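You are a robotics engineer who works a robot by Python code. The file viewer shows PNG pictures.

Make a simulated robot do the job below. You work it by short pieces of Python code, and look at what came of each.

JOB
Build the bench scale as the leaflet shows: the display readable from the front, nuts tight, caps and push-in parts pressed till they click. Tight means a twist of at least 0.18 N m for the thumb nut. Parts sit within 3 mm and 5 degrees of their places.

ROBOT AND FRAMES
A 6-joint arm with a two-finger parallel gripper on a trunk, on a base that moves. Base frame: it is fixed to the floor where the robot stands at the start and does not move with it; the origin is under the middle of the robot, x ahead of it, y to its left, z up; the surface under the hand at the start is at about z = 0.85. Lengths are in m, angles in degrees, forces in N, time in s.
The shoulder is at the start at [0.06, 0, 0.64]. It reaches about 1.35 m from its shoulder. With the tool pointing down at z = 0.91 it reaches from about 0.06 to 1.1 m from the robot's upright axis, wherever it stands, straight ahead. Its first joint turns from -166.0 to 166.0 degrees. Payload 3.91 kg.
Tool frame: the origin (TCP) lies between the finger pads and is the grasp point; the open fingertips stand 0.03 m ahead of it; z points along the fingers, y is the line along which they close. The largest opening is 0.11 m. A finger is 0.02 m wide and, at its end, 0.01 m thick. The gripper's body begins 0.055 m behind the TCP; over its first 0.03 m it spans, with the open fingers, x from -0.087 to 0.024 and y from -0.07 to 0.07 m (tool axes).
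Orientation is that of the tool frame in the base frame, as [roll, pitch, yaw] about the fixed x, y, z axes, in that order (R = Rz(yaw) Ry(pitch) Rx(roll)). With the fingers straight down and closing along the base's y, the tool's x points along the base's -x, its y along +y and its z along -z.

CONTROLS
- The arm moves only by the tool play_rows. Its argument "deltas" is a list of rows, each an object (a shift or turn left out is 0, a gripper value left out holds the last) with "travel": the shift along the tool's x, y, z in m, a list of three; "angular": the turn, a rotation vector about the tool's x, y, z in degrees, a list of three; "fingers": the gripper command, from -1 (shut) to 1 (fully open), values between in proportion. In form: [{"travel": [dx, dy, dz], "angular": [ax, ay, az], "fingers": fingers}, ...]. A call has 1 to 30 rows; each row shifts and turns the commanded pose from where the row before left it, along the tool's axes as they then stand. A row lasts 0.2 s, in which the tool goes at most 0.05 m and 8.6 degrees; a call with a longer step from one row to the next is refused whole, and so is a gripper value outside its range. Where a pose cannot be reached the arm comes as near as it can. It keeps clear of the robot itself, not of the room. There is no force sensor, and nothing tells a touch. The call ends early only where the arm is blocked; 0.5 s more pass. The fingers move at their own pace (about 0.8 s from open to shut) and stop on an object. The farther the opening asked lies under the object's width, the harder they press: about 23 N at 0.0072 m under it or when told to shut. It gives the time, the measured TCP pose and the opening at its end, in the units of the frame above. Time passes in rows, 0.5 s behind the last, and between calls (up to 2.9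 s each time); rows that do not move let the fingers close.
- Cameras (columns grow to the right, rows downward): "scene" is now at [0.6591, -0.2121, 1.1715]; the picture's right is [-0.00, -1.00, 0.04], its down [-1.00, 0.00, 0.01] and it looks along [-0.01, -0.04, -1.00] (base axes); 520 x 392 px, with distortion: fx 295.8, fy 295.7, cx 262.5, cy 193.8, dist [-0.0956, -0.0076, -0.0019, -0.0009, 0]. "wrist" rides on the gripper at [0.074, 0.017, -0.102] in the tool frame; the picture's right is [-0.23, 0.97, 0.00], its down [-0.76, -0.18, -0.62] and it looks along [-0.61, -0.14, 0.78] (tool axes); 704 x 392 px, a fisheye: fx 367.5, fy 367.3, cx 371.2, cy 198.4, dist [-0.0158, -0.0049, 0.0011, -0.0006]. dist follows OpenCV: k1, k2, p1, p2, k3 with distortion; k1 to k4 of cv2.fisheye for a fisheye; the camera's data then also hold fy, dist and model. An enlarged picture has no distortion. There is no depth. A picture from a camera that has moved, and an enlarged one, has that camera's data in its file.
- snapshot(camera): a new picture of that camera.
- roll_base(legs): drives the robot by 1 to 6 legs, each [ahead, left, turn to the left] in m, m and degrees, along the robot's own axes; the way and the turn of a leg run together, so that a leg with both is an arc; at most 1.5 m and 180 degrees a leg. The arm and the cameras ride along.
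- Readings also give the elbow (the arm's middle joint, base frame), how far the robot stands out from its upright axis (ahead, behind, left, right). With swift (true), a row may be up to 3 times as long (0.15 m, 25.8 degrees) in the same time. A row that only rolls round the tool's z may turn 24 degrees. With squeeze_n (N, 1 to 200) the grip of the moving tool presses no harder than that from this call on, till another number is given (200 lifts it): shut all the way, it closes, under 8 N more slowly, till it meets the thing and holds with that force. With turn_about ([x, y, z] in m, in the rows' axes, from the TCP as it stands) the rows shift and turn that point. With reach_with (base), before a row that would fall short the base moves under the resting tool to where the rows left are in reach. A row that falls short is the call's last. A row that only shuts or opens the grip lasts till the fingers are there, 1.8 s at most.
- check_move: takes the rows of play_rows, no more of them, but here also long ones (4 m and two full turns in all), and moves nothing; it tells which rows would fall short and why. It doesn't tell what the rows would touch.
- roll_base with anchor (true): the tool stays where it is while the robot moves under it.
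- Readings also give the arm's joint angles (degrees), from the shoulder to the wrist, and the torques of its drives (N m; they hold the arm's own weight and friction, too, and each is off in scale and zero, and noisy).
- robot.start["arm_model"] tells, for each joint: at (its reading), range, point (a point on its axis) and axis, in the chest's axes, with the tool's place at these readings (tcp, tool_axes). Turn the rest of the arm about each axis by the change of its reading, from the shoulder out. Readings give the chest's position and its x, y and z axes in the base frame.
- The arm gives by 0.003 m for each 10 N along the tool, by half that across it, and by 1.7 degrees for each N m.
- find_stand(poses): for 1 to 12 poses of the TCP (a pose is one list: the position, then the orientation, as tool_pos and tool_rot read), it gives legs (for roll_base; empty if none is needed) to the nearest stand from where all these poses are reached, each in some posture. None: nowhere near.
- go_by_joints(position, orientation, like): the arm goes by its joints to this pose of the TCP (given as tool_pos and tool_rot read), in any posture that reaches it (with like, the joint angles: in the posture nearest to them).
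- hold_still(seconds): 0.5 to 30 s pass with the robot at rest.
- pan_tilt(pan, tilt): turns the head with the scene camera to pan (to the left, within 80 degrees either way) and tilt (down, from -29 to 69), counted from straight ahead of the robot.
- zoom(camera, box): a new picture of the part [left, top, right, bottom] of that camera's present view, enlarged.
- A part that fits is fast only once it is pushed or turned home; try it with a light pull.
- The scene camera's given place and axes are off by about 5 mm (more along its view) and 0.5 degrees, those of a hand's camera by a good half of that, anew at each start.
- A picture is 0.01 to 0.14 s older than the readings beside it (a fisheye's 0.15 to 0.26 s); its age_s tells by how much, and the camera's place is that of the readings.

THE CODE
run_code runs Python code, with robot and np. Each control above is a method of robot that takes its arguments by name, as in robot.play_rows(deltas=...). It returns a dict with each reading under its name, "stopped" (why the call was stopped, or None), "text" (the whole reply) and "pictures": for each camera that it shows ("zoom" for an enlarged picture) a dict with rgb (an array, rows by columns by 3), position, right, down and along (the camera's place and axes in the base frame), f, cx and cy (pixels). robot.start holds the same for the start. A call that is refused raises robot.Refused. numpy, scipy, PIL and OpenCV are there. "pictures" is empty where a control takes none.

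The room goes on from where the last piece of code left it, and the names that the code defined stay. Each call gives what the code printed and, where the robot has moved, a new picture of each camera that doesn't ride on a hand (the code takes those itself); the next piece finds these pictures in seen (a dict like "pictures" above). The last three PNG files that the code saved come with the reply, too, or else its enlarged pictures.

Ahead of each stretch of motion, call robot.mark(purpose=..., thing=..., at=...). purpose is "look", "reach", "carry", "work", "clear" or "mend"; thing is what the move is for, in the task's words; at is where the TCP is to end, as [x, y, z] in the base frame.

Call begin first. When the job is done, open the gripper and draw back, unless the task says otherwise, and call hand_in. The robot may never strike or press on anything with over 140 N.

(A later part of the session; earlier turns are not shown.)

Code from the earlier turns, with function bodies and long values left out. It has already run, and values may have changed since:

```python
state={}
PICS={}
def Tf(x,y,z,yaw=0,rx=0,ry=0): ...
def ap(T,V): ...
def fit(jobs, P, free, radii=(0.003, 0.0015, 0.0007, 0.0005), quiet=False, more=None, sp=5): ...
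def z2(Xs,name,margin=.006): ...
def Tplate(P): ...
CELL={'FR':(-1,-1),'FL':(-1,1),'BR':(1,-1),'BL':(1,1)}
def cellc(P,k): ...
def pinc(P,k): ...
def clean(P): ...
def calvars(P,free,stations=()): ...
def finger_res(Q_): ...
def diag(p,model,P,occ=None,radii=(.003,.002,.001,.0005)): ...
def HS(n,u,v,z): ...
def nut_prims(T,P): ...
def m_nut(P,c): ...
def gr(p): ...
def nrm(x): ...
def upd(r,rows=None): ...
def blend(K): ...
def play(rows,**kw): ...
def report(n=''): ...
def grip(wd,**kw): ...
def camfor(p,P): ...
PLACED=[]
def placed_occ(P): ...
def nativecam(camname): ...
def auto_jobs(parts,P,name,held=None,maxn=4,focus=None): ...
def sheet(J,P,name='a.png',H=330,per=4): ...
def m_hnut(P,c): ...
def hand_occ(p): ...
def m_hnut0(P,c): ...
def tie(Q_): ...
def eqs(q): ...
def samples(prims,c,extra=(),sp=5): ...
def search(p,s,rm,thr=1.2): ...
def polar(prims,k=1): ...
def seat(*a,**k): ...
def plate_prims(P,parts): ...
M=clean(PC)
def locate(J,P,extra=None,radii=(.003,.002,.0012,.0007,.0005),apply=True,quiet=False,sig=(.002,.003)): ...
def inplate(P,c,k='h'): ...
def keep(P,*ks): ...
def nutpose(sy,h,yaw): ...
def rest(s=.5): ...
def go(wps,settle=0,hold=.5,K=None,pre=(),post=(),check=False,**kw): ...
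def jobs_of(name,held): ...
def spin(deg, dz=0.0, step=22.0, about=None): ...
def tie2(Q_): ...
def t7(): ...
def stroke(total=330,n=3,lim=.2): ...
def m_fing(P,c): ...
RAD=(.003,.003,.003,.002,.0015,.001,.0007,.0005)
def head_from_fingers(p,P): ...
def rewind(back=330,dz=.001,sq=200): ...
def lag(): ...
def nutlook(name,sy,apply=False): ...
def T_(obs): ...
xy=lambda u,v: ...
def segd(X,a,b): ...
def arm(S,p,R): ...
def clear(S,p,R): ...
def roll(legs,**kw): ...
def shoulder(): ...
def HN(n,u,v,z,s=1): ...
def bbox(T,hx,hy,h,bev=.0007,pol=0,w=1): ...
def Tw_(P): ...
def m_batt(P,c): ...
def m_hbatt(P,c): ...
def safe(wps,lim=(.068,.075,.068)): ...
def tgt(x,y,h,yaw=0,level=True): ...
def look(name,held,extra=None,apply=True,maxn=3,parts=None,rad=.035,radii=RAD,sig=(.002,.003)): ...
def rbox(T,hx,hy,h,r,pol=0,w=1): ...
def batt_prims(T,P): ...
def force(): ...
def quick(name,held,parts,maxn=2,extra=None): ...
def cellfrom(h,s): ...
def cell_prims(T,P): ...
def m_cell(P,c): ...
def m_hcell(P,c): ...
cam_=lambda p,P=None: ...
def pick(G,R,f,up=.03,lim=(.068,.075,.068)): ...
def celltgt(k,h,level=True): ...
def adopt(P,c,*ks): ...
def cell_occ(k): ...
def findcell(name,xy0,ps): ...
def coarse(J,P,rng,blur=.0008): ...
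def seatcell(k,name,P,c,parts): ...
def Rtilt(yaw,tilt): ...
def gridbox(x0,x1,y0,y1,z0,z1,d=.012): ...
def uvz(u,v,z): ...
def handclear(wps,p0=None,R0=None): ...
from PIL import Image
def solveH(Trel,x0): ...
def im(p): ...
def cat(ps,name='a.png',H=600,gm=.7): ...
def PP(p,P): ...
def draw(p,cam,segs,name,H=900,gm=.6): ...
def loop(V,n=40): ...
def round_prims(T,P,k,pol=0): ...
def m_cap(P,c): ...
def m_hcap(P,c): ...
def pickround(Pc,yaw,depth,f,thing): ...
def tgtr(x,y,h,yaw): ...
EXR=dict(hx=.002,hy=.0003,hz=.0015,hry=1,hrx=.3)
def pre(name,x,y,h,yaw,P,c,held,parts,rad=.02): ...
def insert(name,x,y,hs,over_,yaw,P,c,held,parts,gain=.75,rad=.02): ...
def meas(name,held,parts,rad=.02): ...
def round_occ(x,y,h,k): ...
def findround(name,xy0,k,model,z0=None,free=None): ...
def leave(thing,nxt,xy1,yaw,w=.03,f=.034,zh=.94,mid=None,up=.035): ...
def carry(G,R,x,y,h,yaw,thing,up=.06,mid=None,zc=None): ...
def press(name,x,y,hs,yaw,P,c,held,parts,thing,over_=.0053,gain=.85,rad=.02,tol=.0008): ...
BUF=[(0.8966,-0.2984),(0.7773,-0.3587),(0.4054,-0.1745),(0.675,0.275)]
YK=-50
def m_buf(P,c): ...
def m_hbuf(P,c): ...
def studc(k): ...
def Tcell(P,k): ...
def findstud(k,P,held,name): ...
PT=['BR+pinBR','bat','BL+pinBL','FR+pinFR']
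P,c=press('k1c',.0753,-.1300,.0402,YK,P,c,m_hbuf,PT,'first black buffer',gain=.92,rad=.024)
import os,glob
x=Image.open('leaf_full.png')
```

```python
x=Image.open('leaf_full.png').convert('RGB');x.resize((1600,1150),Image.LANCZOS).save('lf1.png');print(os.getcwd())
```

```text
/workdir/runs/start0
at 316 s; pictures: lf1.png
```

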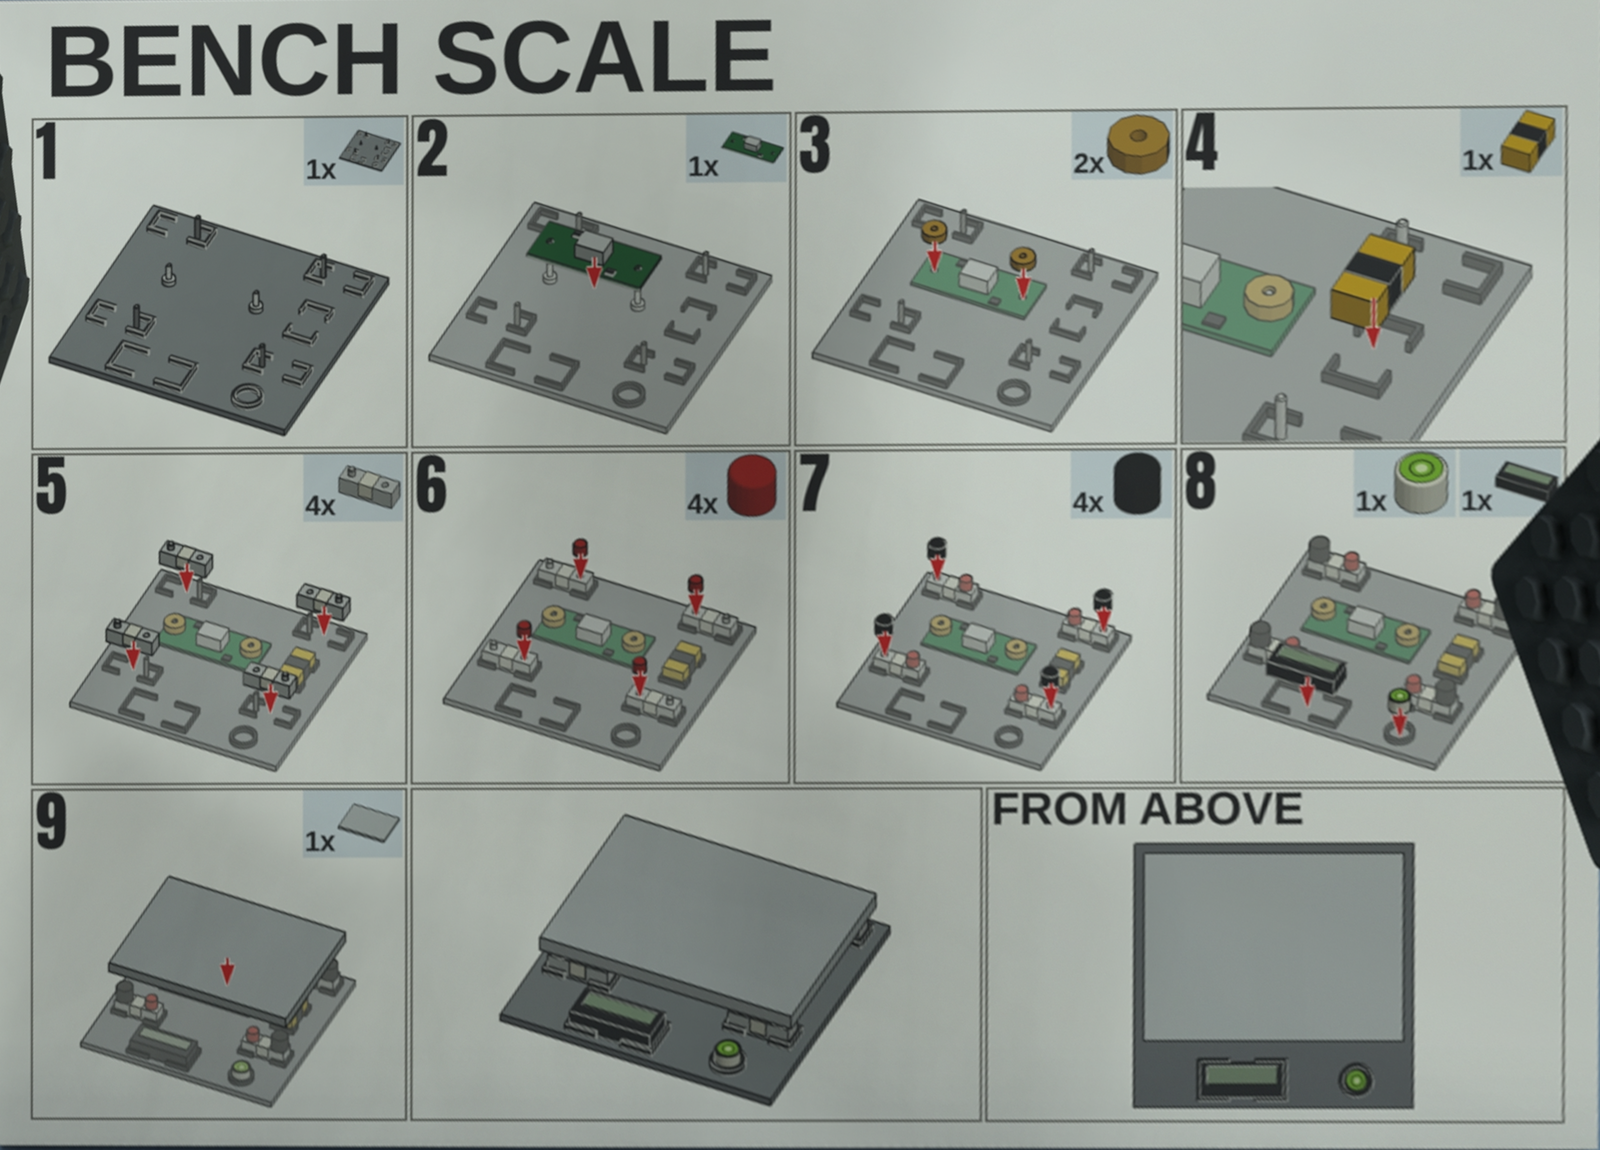

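```python
P,c=LAST;adopt(P,c,'hx','hy','hz')
robot.mark(purpose='mend',thing='first black buffer',at=[float(v) for v in tgtr(.0752,-.13,.04,YK)[0]])
P1,R1=tgtr(.0752,-.1299,.0505,YK);P2,_=tgtr(.0752,-.1299,.0398,YK)
go([dict(p=P1,R=R1,v=.006,r=0),dict(p=P2,v=.004)],K=0);print('force',force())
P,c=meas('k1d',m_hbuf,PT,.024)
```

```text
t 318.3 rows 4 cmd [ 0.8463 -0.2295  0.9167] yaw -50.0 read-cmd mm [0.8 1.2 1.3] deg [0.15 0.13 0.3 ] w 0.0203 q [25.5, 15.3, 0.0, 87.2, 0.2, 77.5, 24.0] tq [0.69, -36.56, -0.38, -20.44, -0.17, -0.24, -0.02]
force 0.2
ht=-0.1029(0.0431) hp=0.1294(0.0230) hx=-0.0006(0.0002) hy=-0.0000(0.0001) hz=-0.0173(0.0002) hry=0.2419(0.7750) hrx=-0.0125(0.2877)
k1ds_BR+pinBR n=165 med=0.03mm  k1ds_bat n=81 med=0.07mm  k1dw_FR+pinFR n=88 med=0.12mm  k1dw_BR+pinBR n=239 med=0.09mm  k1dzs n=40 med=0.10mm  k1dzw n=75 med=0.03mm
hand correction mm [0.07 0.09 0.15] deg [0.05 0.23 0.29] head -0.1 0.13
part in plate [ 0.0752 -0.13    0.0397] [ -0.16   0.43 -53.86]
at 318 s; pictures: scene, a.png
```

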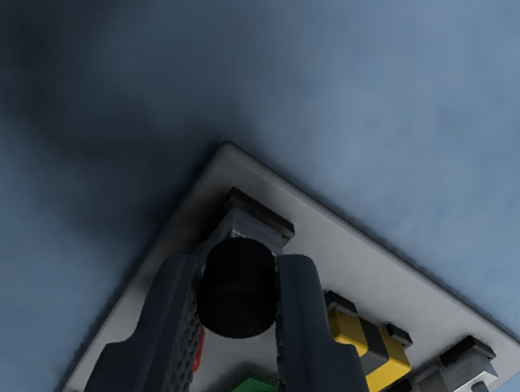

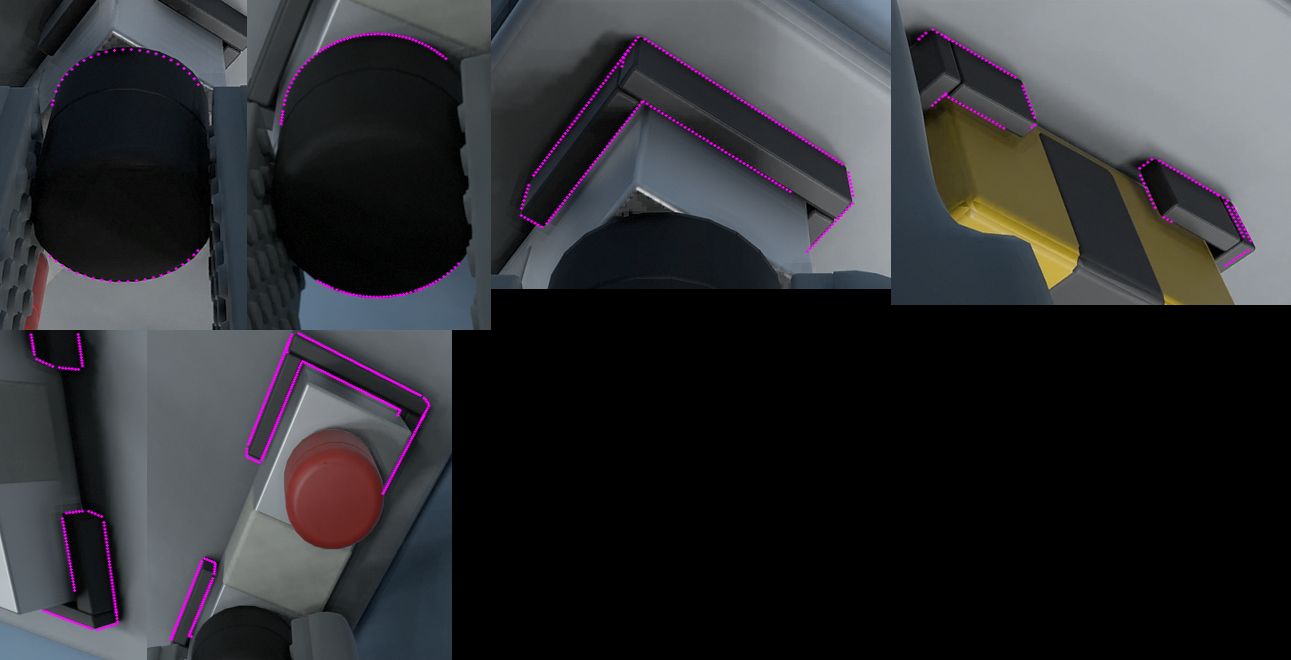

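```python
keep(P,'hx','hy','hz');pz=state['p'].copy()
robot.mark(purpose='work',thing='first black buffer',at=[float(v) for v in pz])
go([dict(p=pz-[0,0,.009],v=.004)],K=0);print('force',force())
P,c=meas('k1e',m_hbuf,PT,.024);keep(P,'hx','hy','hz')
p=pz.copy();p[2]=c['tp'][2]+.002
go([dict(p=p,v=.004)],K=0);print('pull force',force())
P,c=meas('k1f',m_hbuf,PT,.024)
```

```text
t 319.7 rows 3 cmd [ 0.8463 -0.2295  0.9077] yaw -50.0 read-cmd mm [ 0.9 -0.1  9.9] deg [-0.56  0.05  0.3 ] w 0.0203 q [25.2, 15.4, 0.0, 87.3, -0.6, 77.1, 24.4] tq [-1.94, -22.29, 0.25, -11.31, 0.49, -0.56, -0.01]
force 18.4
ht=-0.0536(0.0473) hp=0.1193(0.0232) hx=-0.0004(0.0002) hy=-0.0001(0.0001) hz=-0.0172(0.0002) hry=0.3154(0.8491) hrx=-0.0261(0.2892)
k1es_BR+pinBR n=151 med=0.02mm  k1es_bat n=65 med=0.06mm  k1ew_FR+pinFR n=88 med=0.27mm  k1ew_BR+pinBR n=231 med=0.06mm  k1ezs n=41 med=0.09mm  k1ezw n=58 med=0.05mm
hand correction mm [ 0.13 -0.28  8.99] deg [-0.03  0.12  0.3 ] head -0.05 0.12
part in plate [ 0.0753 -0.1306  0.0396] [ -0.14   0.37 -53.84]
t 321.2 rows 3 cmd [ 0.8463 -0.2295  0.9187] yaw -50.0 read-cmd mm [2.6 0.9 2. ] deg [-0.35  0.1   0.2 ] w 0.0203 q [25.3, 15.3, 0.0, 87.0, -0.4, 77.6, 24.4] tq [0.72, -37.54, 0.02, -20.92, -0.08, -0.5, -0.06]
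pull force -1.0
ht=-0.0260(0.0471) hp=0.1547(0.0234) hx=-0.0004(0.0002) hy=-0.0001(0.0001) hz=-0.0173(0.0002) hry=0.5209(0.8285) hrx=0.0070(0.2883)
k1fs_BR+pinBR n=162 med=0.02mm  k1fs_bat n=85 med=0.06mm  k1fw_FR+pinFR n=85 med=0.41mm  k1fw_BR+pinBR n=241 med=0.11mm  k1fzs n=45 med=0.13mm  k1fzw n=75 med=0.08mm
hand correction mm [ 0.68 -0.12  1.25] deg [-0.06  0.25  0.25] head -0.03 0.15
part in plate [ 0.0759 -0.1305  0.0427] [ -0.22   0.64 -53.89]
at 321 s; pictures: scene, a.png
```

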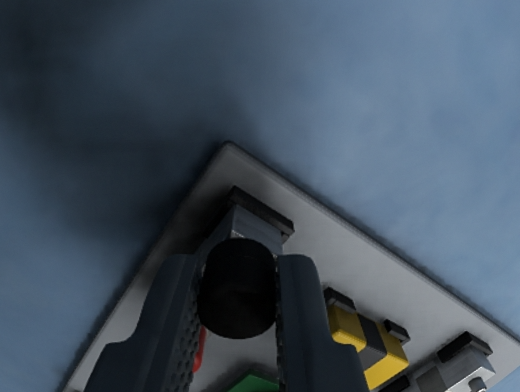

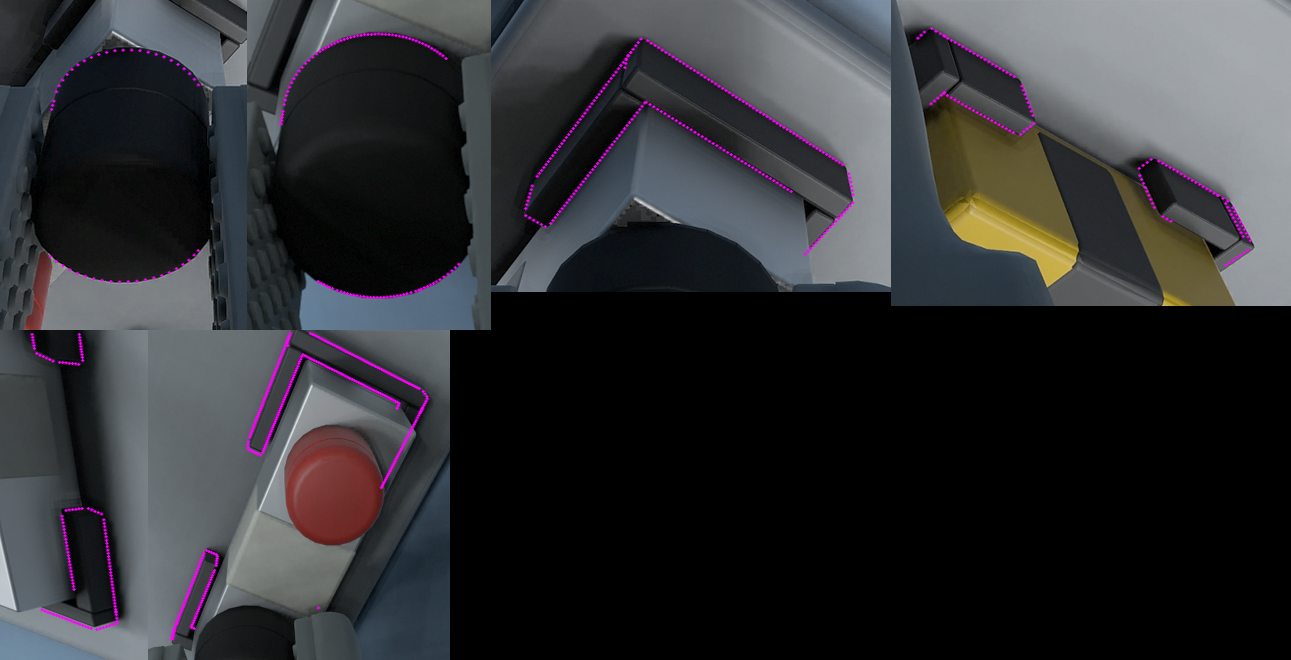

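```python
def Tcell6(P,k):
    x,y=cellc(P,k);return Tplate(P)@Tf(x+P['ox'],y+P['oy'],.02+P['oz'],-90*CELL[k][1]+P['oyaw'],P['orx'],P['ory'])
k='BR'
a,b=z2(ap(Tplate(M),np.array([[*cellc(M,k),.02]])),'k1g',.04)
a2,b2=z2(ap(Tplate(M),np.array([[.075,-.14,.012]])),'k1h',.02)
cat([a2,b],'a.png',H=750,gm=.55)
cat([PICS['k1ds_BR+pinBR'],PICS['k1fs_BR+pinBR'],PICS['k1cps_BR+pinBR']],'b.png',H=450,gm=.55)
cat([PICS['k1dw_BR+pinBR'],PICS['k1fw_BR+pinBR'],PICS['k1cpw_BR+pinBR']],'c.png',H=650,gm=.55)
```

```text
at 321 s; pictures: a.png, b.png, c.png
```

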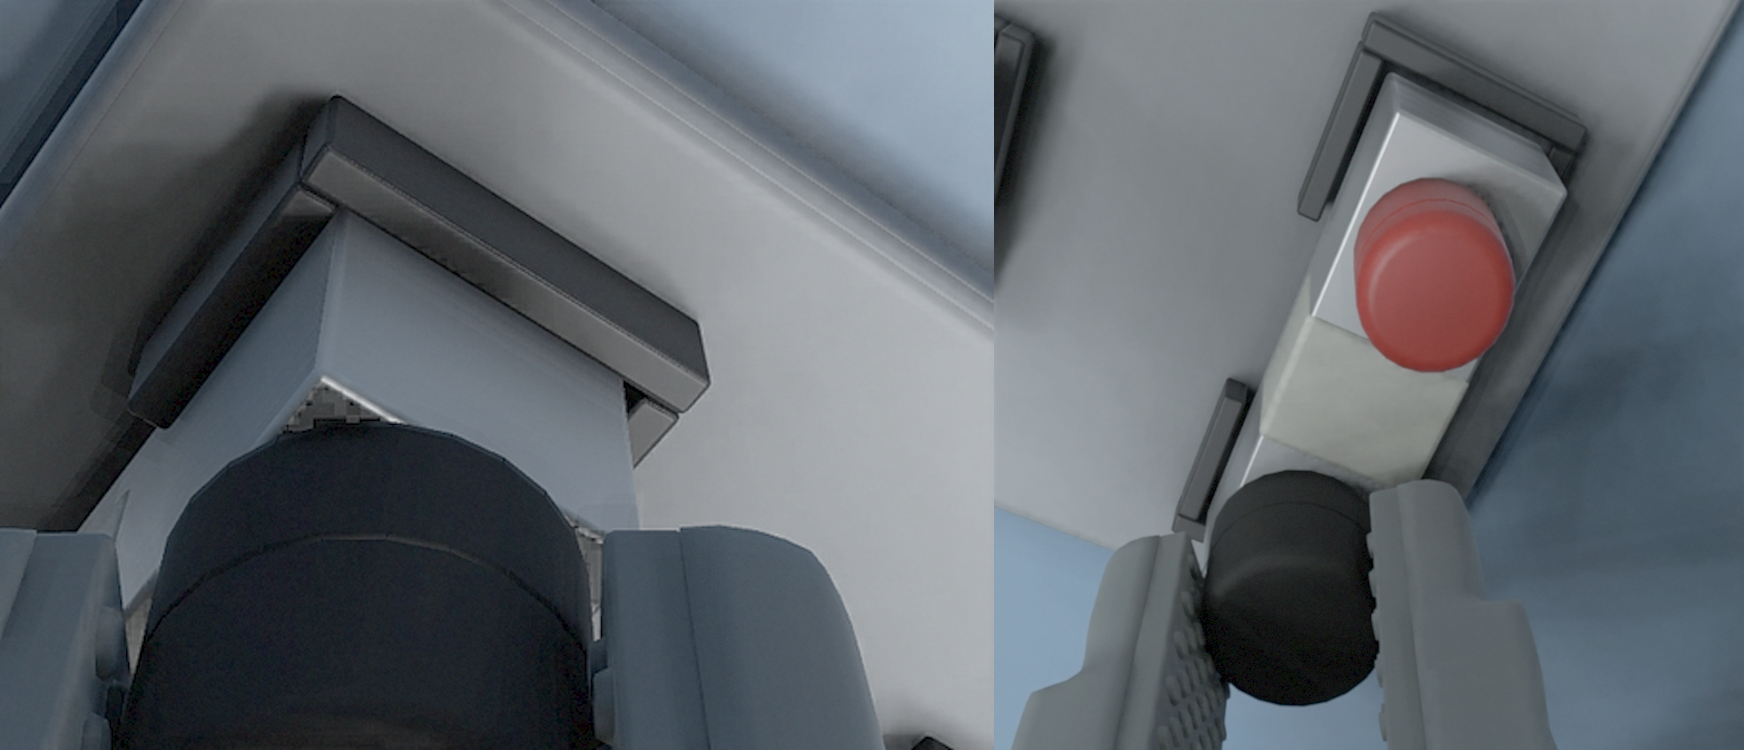

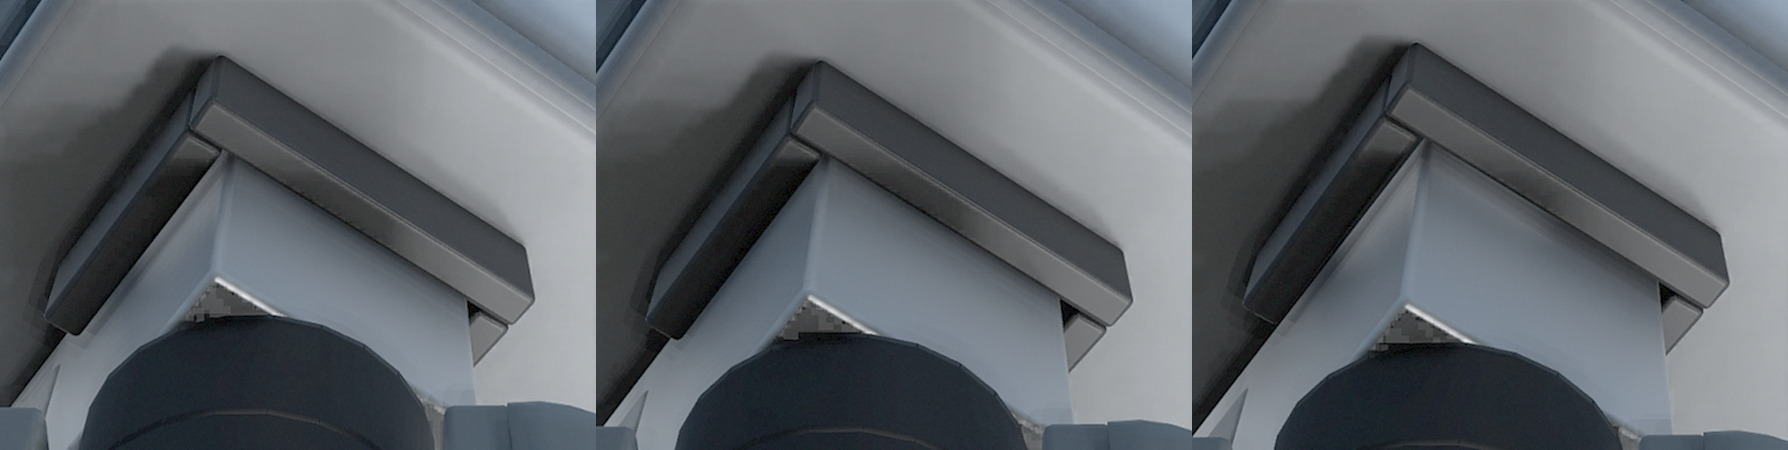

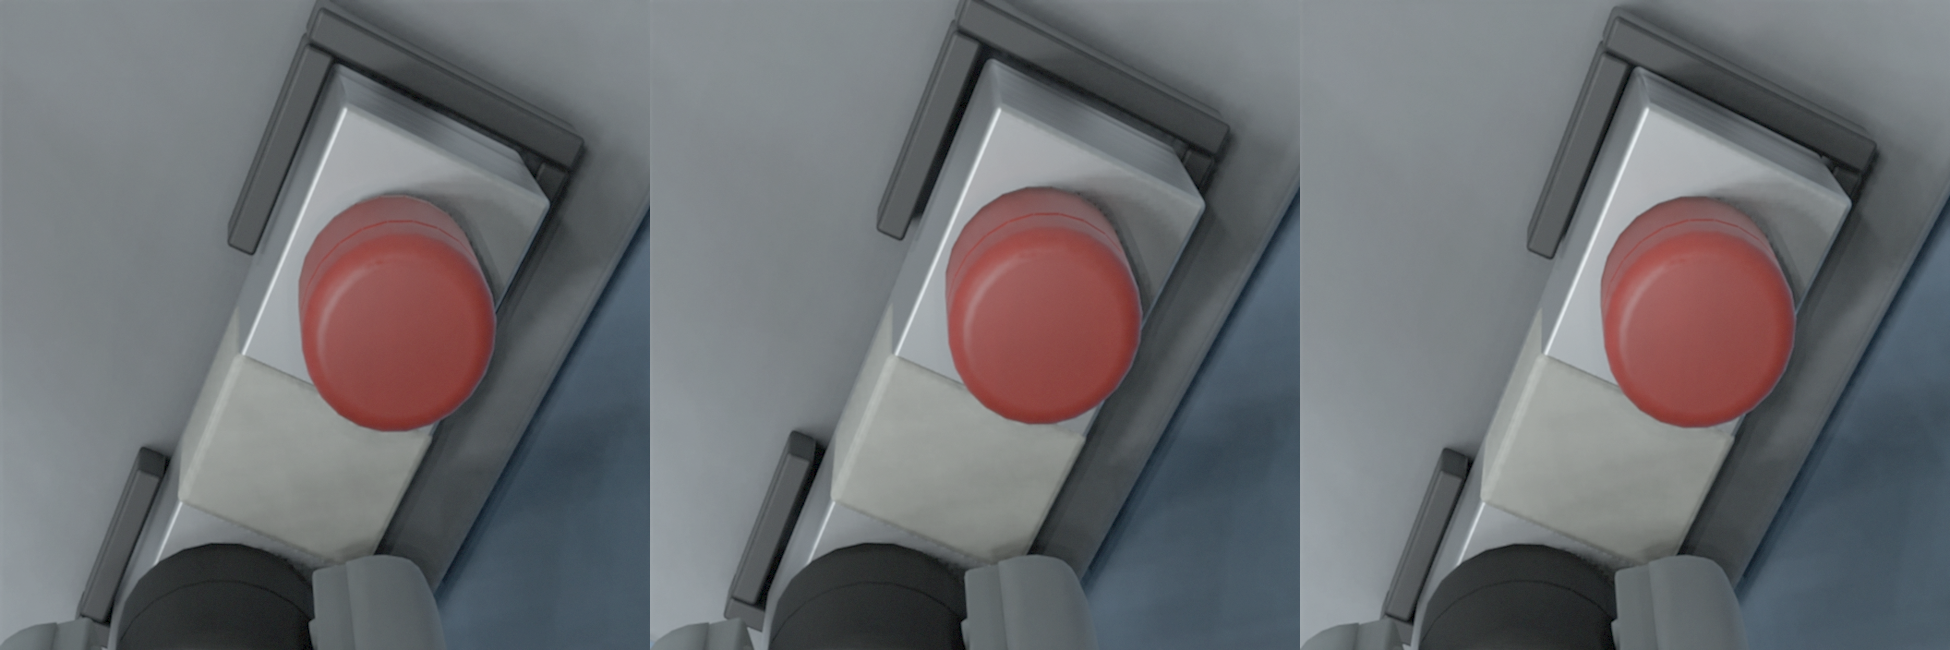

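```python
robot.mark(purpose='mend',thing='back right load cell with its buffer',at=[float(v) for v in pz])
go([dict(p=pz-[0,0,.002],v=.003)],K=0);print('force',force())
P,c=meas('k1i',m_hbuf,PT,.024);keep(P,'hx','hy','hz')
def capheight(k,P,held,name):
    a,b=z2(ap(Tplate(M),np.array([[*pinc(M,k),.028]])),name,.016)
    mod=lambda P,c:round_prims(Tplate(P)@Tf(pinc(P,k)[0]+P['ox'],pinc(P,k)[1]+P['oy'],P['oz'],0),P,'r',2)
    J=[(p,mod,held) for p in(a,b)]
    Q_=fit(J,dict(P,ox=0.,oy=0.,oz=.0345),dict(ox=.0005,oy=.0005,oz=.003),radii=(.002,.0015,.001,.0007,.0005))
    sheet(J,Q_,'b.png',H=400);return Q_['oz']
print(capheight('BR',P,m_hbuf,'k1j'))
```

```text
t 322.4 rows 2 cmd [ 0.8463 -0.2295  0.9147] yaw -50.0 read-cmd mm [1.1 1.2 2.3] deg [-0.35  0.1   0.2 ] w 0.0203 q [25.3, 15.3, 0.0, 87.2, -0.5, 77.3, 24.4] tq [0.92, -34.96, -0.39, -19.66, -0.19, -0.33, -0.04]
force 2.1
ht=-0.0616(0.0446) hp=0.1370(0.0242) hx=-0.0004(0.0002) hy=-0.0001(0.0001) hz=-0.0172(0.0002) hry=0.4559(0.8221) hrx=0.0107(0.2885)
k1is_BR+pinBR n=159 med=0.03mm  k1is_bat n=78 med=0.07mm  k1iw_FR+pinFR n=88 med=0.18mm  k1iw_BR+pinBR n=238 med=0.13mm  k1izs n=42 med=0.10mm  k1izw n=74 med=0.07mm
hand correction mm [ 0.72 -0.23  2.12] deg [-0.04  0.28  0.31] head -0.06 0.14
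part in plate [ 0.0759 -0.1305  0.0397] [ -0.23   0.61 -53.84]
ox=-0.0002(0.0001) oy=0.0000(0.0001) oz=0.0352(0.0003)
k1js n=39 med=0.19mm  k1jw n=204 med=0.04mm
0.03521978482251164
at 322 s; pictures: scene, a.png, b.png
```

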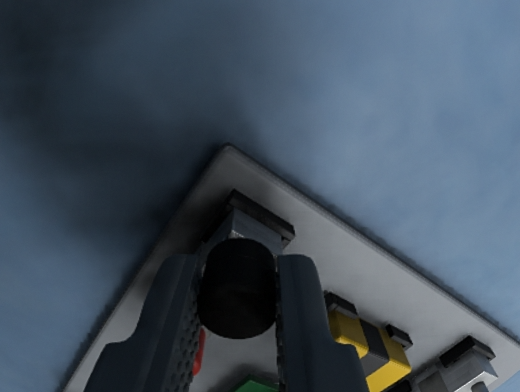

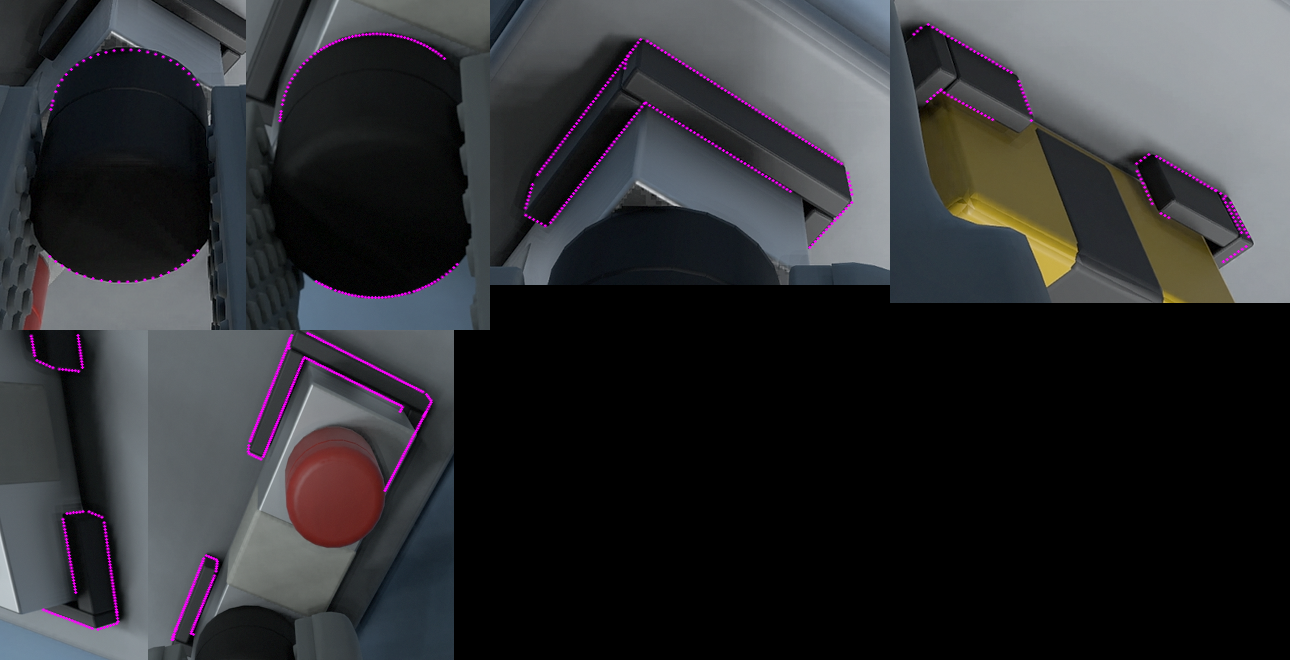

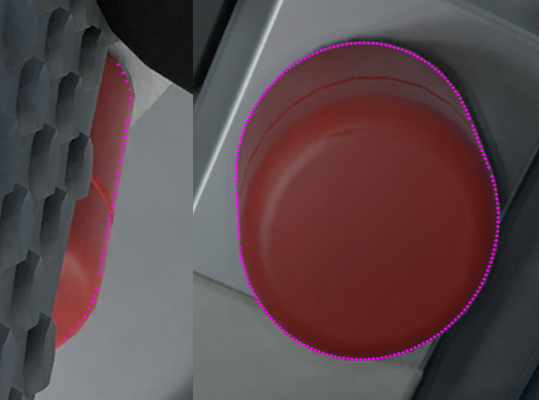

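```python
state['p'][:2]=c['tp'][:2];p0=state['p'].copy()
robot.mark(purpose='clear',thing='first black buffer',at=[float(v) for v in p0+[0,0,.022]])
grip(.031)
BUFOCC={k:round_occ(*studc(k),.0398,'k_') for k in CELL};PLACED.append(BUFOCC['BR'])
M.update(hx=0.,hy=0.,hz=-.021,hyaw=0.,hrx=0.,hry=0.)
G,R=tgtr(*pinc(M,'BR'),.0352,YK)
robot.mark(purpose='mend',thing='back right red cap',at=[float(v) for v in G])
go([dict(p=p0+[0,0,.024],R=R,v=.012,r=.006),dict(p=G+[0,0,.022],r=.006,f=.028),dict(p=G,v=.008)],hold=0,K=0)
grip(-1);rest(.5);tq0=np.array(state['tq'])
PLACED=[q for q in PLACED];print(len(PLACED))
caps_placed=PLACED.pop(-2)
P,c=meas('r4m',m_hcap,PT)
```

```text
t 323.0 grip cmd [ 0.847  -0.2297  0.9147] yaw -50.0 read-cmd mm [1.  0.8 1.9] deg [-0.08 -0.06  0.2 ] w 0.0314 q [25.4, 15.3, 0.0, 87.3, 0.0, 77.1, 24.2] tq [0.75, -37.07, 0.41, -20.27, -0.04, -0.17, -0.08]
t 324.9 rows 7 cmd [ 0.8429 -0.1911  0.9161] yaw -50.0 read-cmd mm [1.4 0.8 0.8] deg [-0.   0.   0.3] w 0.0282 q [22.8, 13.4, 0.0, 89.8, 0.1, 76.6, 26.7] tq [0.85, -34.52, -0.29, -20.52, -0.1, -0.2, -0.09]
t 325.5 grip cmd [ 0.8429 -0.1911  0.9161] yaw -50.0 read-cmd mm [1.6 0.6 1.1] deg [0.01 0.14 0.2 ] w 0.0149 q [22.8, 13.4, 0.0, 89.7, 0.1, 76.7, 26.7] tq [0.93, -34.72, -0.11, -20.75, -0.05, -0.05, -0.09]
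13
ht=-0.1614(0.0418) hp=0.0713(0.0333) hx=-0.0000(0.0002) hy=-0.0000(0.0001) hz=-0.0219(0.0002) hry=-0.0973(0.9677) hrx=-0.0079(0.2956)
r4ms_BR+pinBR n=118 med=0.06mm  r4ms_bat n=121 med=0.20mm  r4mw_FR+pinFR n=165 med=0.06mm  r4mw_bat n=166 med=0.09mm  r4mzs n=43 med=0.06mm  r4mzw n=40 med=0.07mm
hand correction mm [ 0.26 -0.24  1.56] deg [0.04 0.05 0.2 ] head -0.16 0.07
part in plate [ 0.0752 -0.0922  0.0358] [ -0.02  -0.03 -53.95]
at 326 s; pictures: scene, a.png
```

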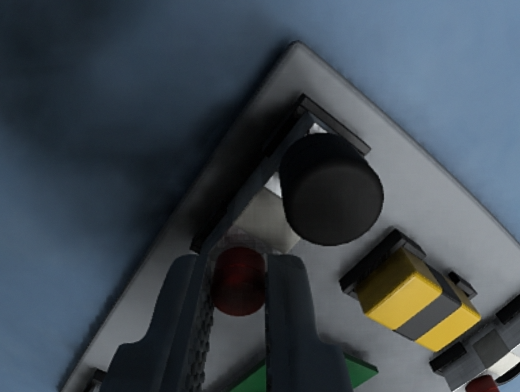

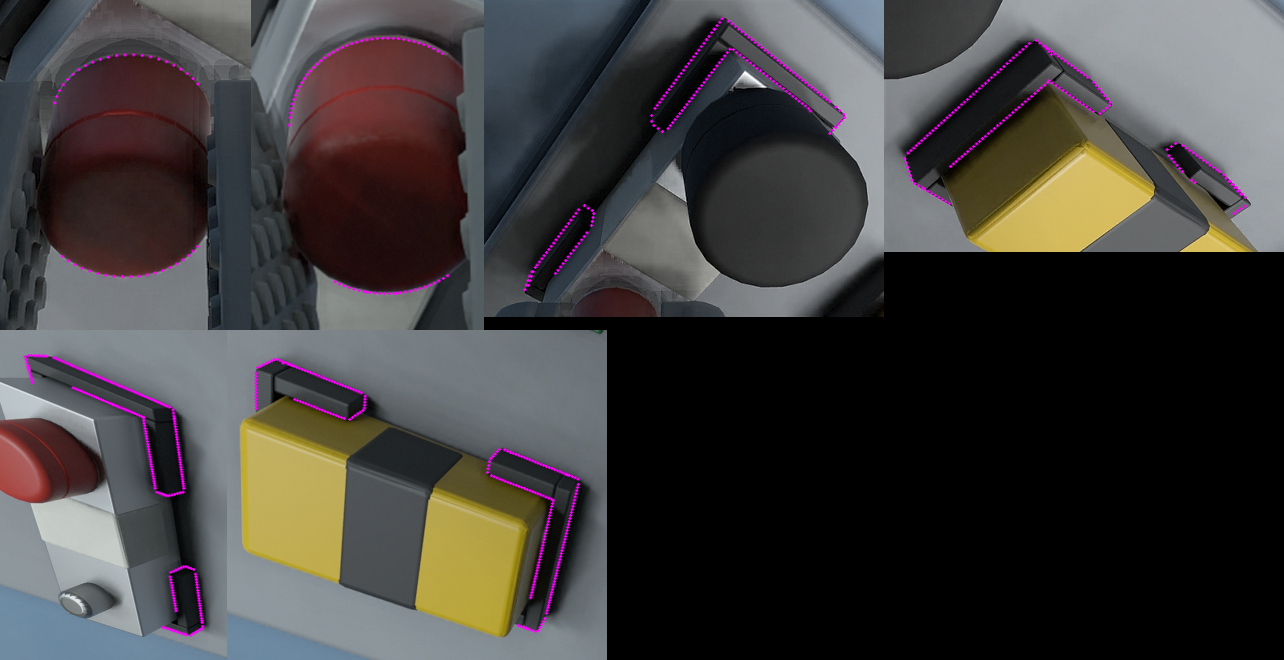

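```python
keep(P,'hx','hy','hz');dz=c['tp'][2]-state['p'][2];pz=state['p'].copy()
robot.mark(purpose='work',thing='back right red cap',at=[float(v) for v in pz])
go([dict(p=pz+[0,0,dz-.0016-.0058],v=.004)],K=0);print('force',force())
P,c=meas('r4n',m_hcap,PT);keep(P,'hx','hy','hz');e1=inplate(P,c)[0]
assert abs(e1[2]-.0342)<.0006
p=pz.copy();p[2]=c['tp'][2]+.0020
go([dict(p=p,v=.003)],K=0);print('pull force',force())
P,c=meas('r4o',m_hcap,PT)
```

```text
t 327.3 rows 2 cmd [ 0.8429 -0.1911  0.9102] yaw -50.0 read-cmd mm [0.5 0.2 5.6] deg [0.01 0.14 0.2 ] w 0.0149 q [22.8, 13.5, 0.0, 89.8, 0.1, 76.5, 26.7] tq [0.64, -28.17, -0.59, -16.06, -0.07, -0.26, -0.04]
force 9.3
ht=-0.1892(0.0418) hp=0.0532(0.0342) hx=-0.0001(0.0002) hy=-0.0000(0.0002) hz=-0.0218(0.0002) hry=-0.0823(0.9728) hrx=-0.0038(0.2959)
r4ns_BR+pinBR n=122 med=0.05mm  r4ns_bat n=120 med=0.15mm  r4nw_FR+pinFR n=157 med=0.06mm  r4nw_bat n=160 med=0.09mm  r4nzs n=43 med=0.07mm  r4nzw n=41 med=0.06mm
hand correction mm [ 0.06 -0.04  5.6 ] deg [0.02 0.07 0.21] head -0.19 0.05
part in plate [ 0.075  -0.092   0.0342] [ -0.04  -0.02 -53.94]
t 328.6 rows 3 cmd [ 0.8429 -0.1911  0.9178] yaw -50.0 read-cmd mm [ 0.4  0.2 -2. ] deg [-0.   0.   0.2] w 0.0148 q [22.8, 13.3, 0.0, 90.0, 0.1, 76.4, 26.6] tq [1.24, -40.23, -0.03, -22.0, -0.24, 0.78, -0.13]
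pull force -5.2
ht=-0.2015(0.0486) hp=0.2206(0.0369) hx=-0.0001(0.0002) hy=-0.0001(0.0002) hz=-0.0217(0.0002) hry=-0.1795(0.9761) hrx=-0.0082(0.2963)
r4os_BR+pinBR n=122 med=0.07mm  r4os_bat n=124 med=0.21mm  r4ow_FR+pinFR n=169 med=0.08mm  r4ow_bat n=169 med=0.24mm  r4ozs n=43 med=0.18mm  r4ozw n=41 med=0.07mm
hand correction mm [ 0.76  0.29 -1.55] deg [0.05 0.14 0.2 ] head -0.2 0.22
part in plate [ 0.0756 -0.0918  0.0347] [ -0.09  -0.05 -53.94]
at 329 s; pictures: scene, a.png
```

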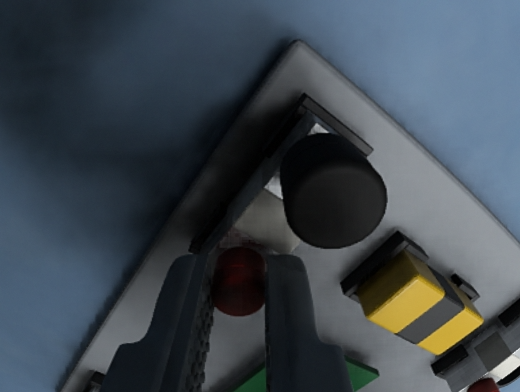

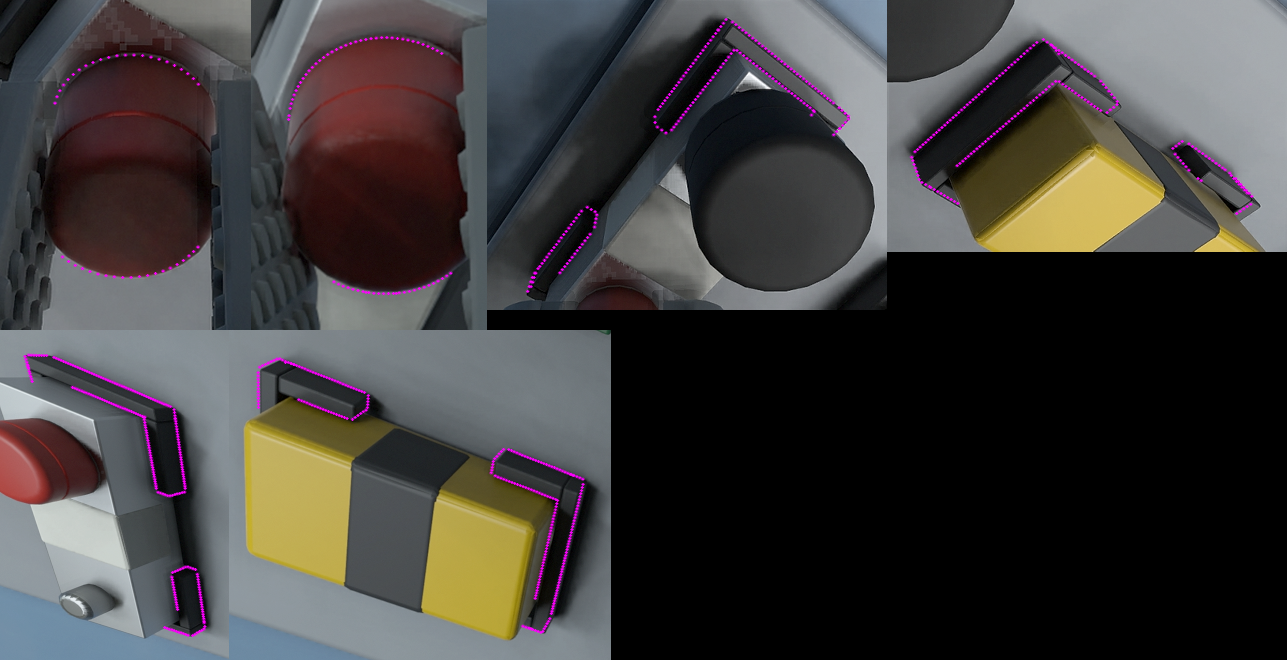

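```python
M.update(ht=-.18,hp=.05)
P,c=meas('r4p',m_hcap,PT);e2=inplate(P,c)[0]
assert abs(e2[2]-.0342)<.0007
PLACED.append(caps_placed)
leave('back right red cap','second black buffer',BUF[1],YK,w=.028,f=.038,zh=.945,up=.04)
Pc=findround('k2',BUF[1],'k_',m_buf,free=dict(ht=.1))
```

```text
ht=-0.2120(0.0491) hp=0.2547(0.0317) hx=-0.0001(0.0002) hy=-0.0001(0.0002) hz=-0.0217(0.0002) hry=-0.1642(0.9774) hrx=-0.0089(0.2963)
r4ps_BR+pinBR n=122 med=0.07mm  r4ps_bat n=124 med=0.26mm  r4pw_FR+pinFR n=169 med=0.08mm  r4pw_bat n=169 med=0.11mm  r4pzs n=43 med=0.21mm  r4pzw n=41 med=0.07mm
hand correction mm [ 0.92  0.35 -1.41] deg [0.05 0.17 0.19] head -0.21 0.25
part in plate [ 0.0758 -0.0917  0.0348] [ -0.11  -0.02 -53.95]
7 {'fing/table': 58}
clearance mm [218. 381. 154.]
t 329.2 grip cmd [ 0.8429 -0.1911  0.9178] yaw -50.0 read-cmd mm [-0.6  1.2  1.2] deg [0.08 0.06 0.2 ] w 0.0286 q [22.9, 13.2, 0.0, 89.9, 0.2, 76.7, 26.6] tq [0.54, -35.8, 0.01, -20.8, -0.13, -0.03, -0.05]
t 331.6 rows 7 cmd [ 0.7773 -0.3587  0.945 ] yaw -50.0 read-cmd mm [0.4 1.  1.4] deg [-0.21  0.09  0.2 ] w 0.0375 q [36.5, 15.5, 0.0, 83.8, -0.2, 80.3, 13.1] tq [0.64, -37.02, 0.25, -21.0, -0.15, -0.14, -0.11]
x=0.7775(0.0001) y=-0.3593(0.0001) z=0.8691(0.0004) ht=-0.2341(0.0712) hp=0.0293(0.0274)
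k2zs n=80 med=0.04mm  k2zw n=150 med=0.02mm
at 332 s; pictures: scene, a.png
```

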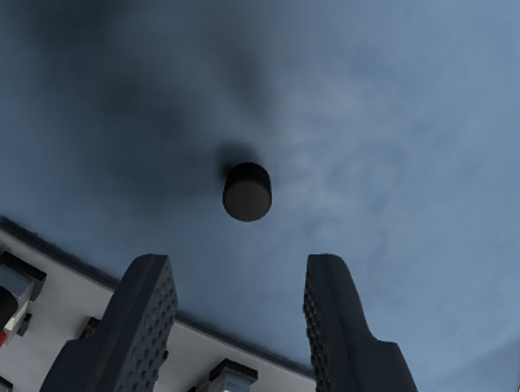

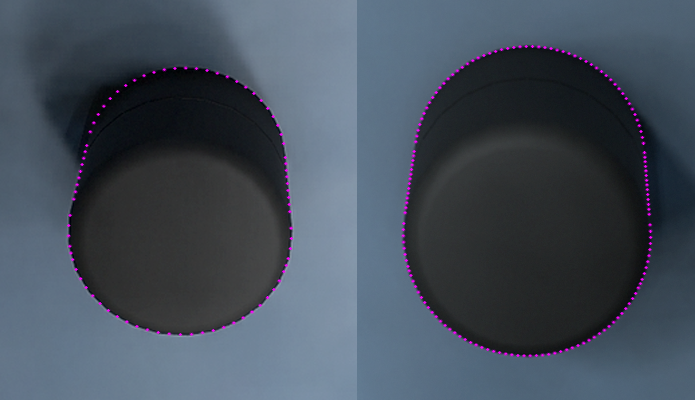

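```python
M.update(ht=-.15,hp=.04)
G,R=pickround(Pc,YK,.012,.038,'second black buffer')
carry(G,R,*studc('FR'),.054,YK,'second black buffer',up=.07)
PT=['FR+pinFR','ring','bat','disp']
P,c=look('k2a',m_hbuf,extra=EXR,apply=False,rad=.024,parts=PT,radii=(.004,)+RAD)
S_=findstud('FR',P,m_hbuf,'k2s')
```

```text
clearance mm [209. 377. 150.]
t 333.0 rows 4 cmd [ 0.7775 -0.3593  0.8871] yaw -50.0 read-cmd mm [-0.1 -0.2  1.7] deg [-0.21  0.09  0.2 ] w 0.0375 q [36.6, 16.4, 0.0, 88.7, -0.2, 74.5, 13.0] tq [0.71, -38.0, 0.11, -20.48, -0.08, -0.27, -0.06]
t 333.5 grip cmd [ 0.7775 -0.3593  0.8871] yaw -50.0 read-cmd mm [ 0.2 -0.3  2. ] deg [-0.21  0.09  0.2 ] w 0.021 q [36.6, 16.5, 0.0, 88.6, -0.2, 74.6, 13.0] tq [0.81, -37.28, -0.23, -20.74, -0.1, -0.09, -0.05]
8 {'fing/table': 28}
clearance mm [212. 378. 152.]
t 336.3 rows 8 cmd [ 0.696  -0.2398  0.9319] yaw -50.0 read-cmd mm [ 0.4 -1.6  1.1] deg [-0.21  0.09  0.2 ] w 0.021 q [32.4, 3.0, 0.0, 101.1, -0.2, 75.7, 17.2] tq [0.44, -24.98, 0.08, -20.34, -0.08, -0.13, -0.03]
ht=-0.1503(0.0250) hp=0.0688(0.0160) hx=-0.0008(0.0002) hy=0.0001(0.0001) hz=-0.0175(0.0001) hry=0.0341(0.7839) hrx=0.0557(0.2882)
k2as_bat n=103 med=0.03mm  k2as_FR+pinFR n=131 med=0.05mm  k2as_disp n=129 med=0.07mm  k2aw_ring n=235 med=0.12mm  k2aw_FR+pinFR n=229 med=0.05mm  k2aw_bat n=160 med=0.02mm  k2azs n=48 med=0.13mm  k2azw n=80 med=0.06mm
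hand correction mm [-0.92 -1.08  1.12] deg [-0.25 -0.04  0.15] head -0.15 0.07
part in plate [-0.0763 -0.1309  0.0559] [ -0.13  -0.21 -53.94]
ox=-0.0002(0.0001) oy=0.0006(0.0001) oyaw=0.5308(0.1669)
k2ss n=75 med=0.14mm  k2sw n=190 med=0.15mm
stud [-0.0751 -0.1294  0.02  ]
at 336 s; pictures: scene, a.png, b.png
```

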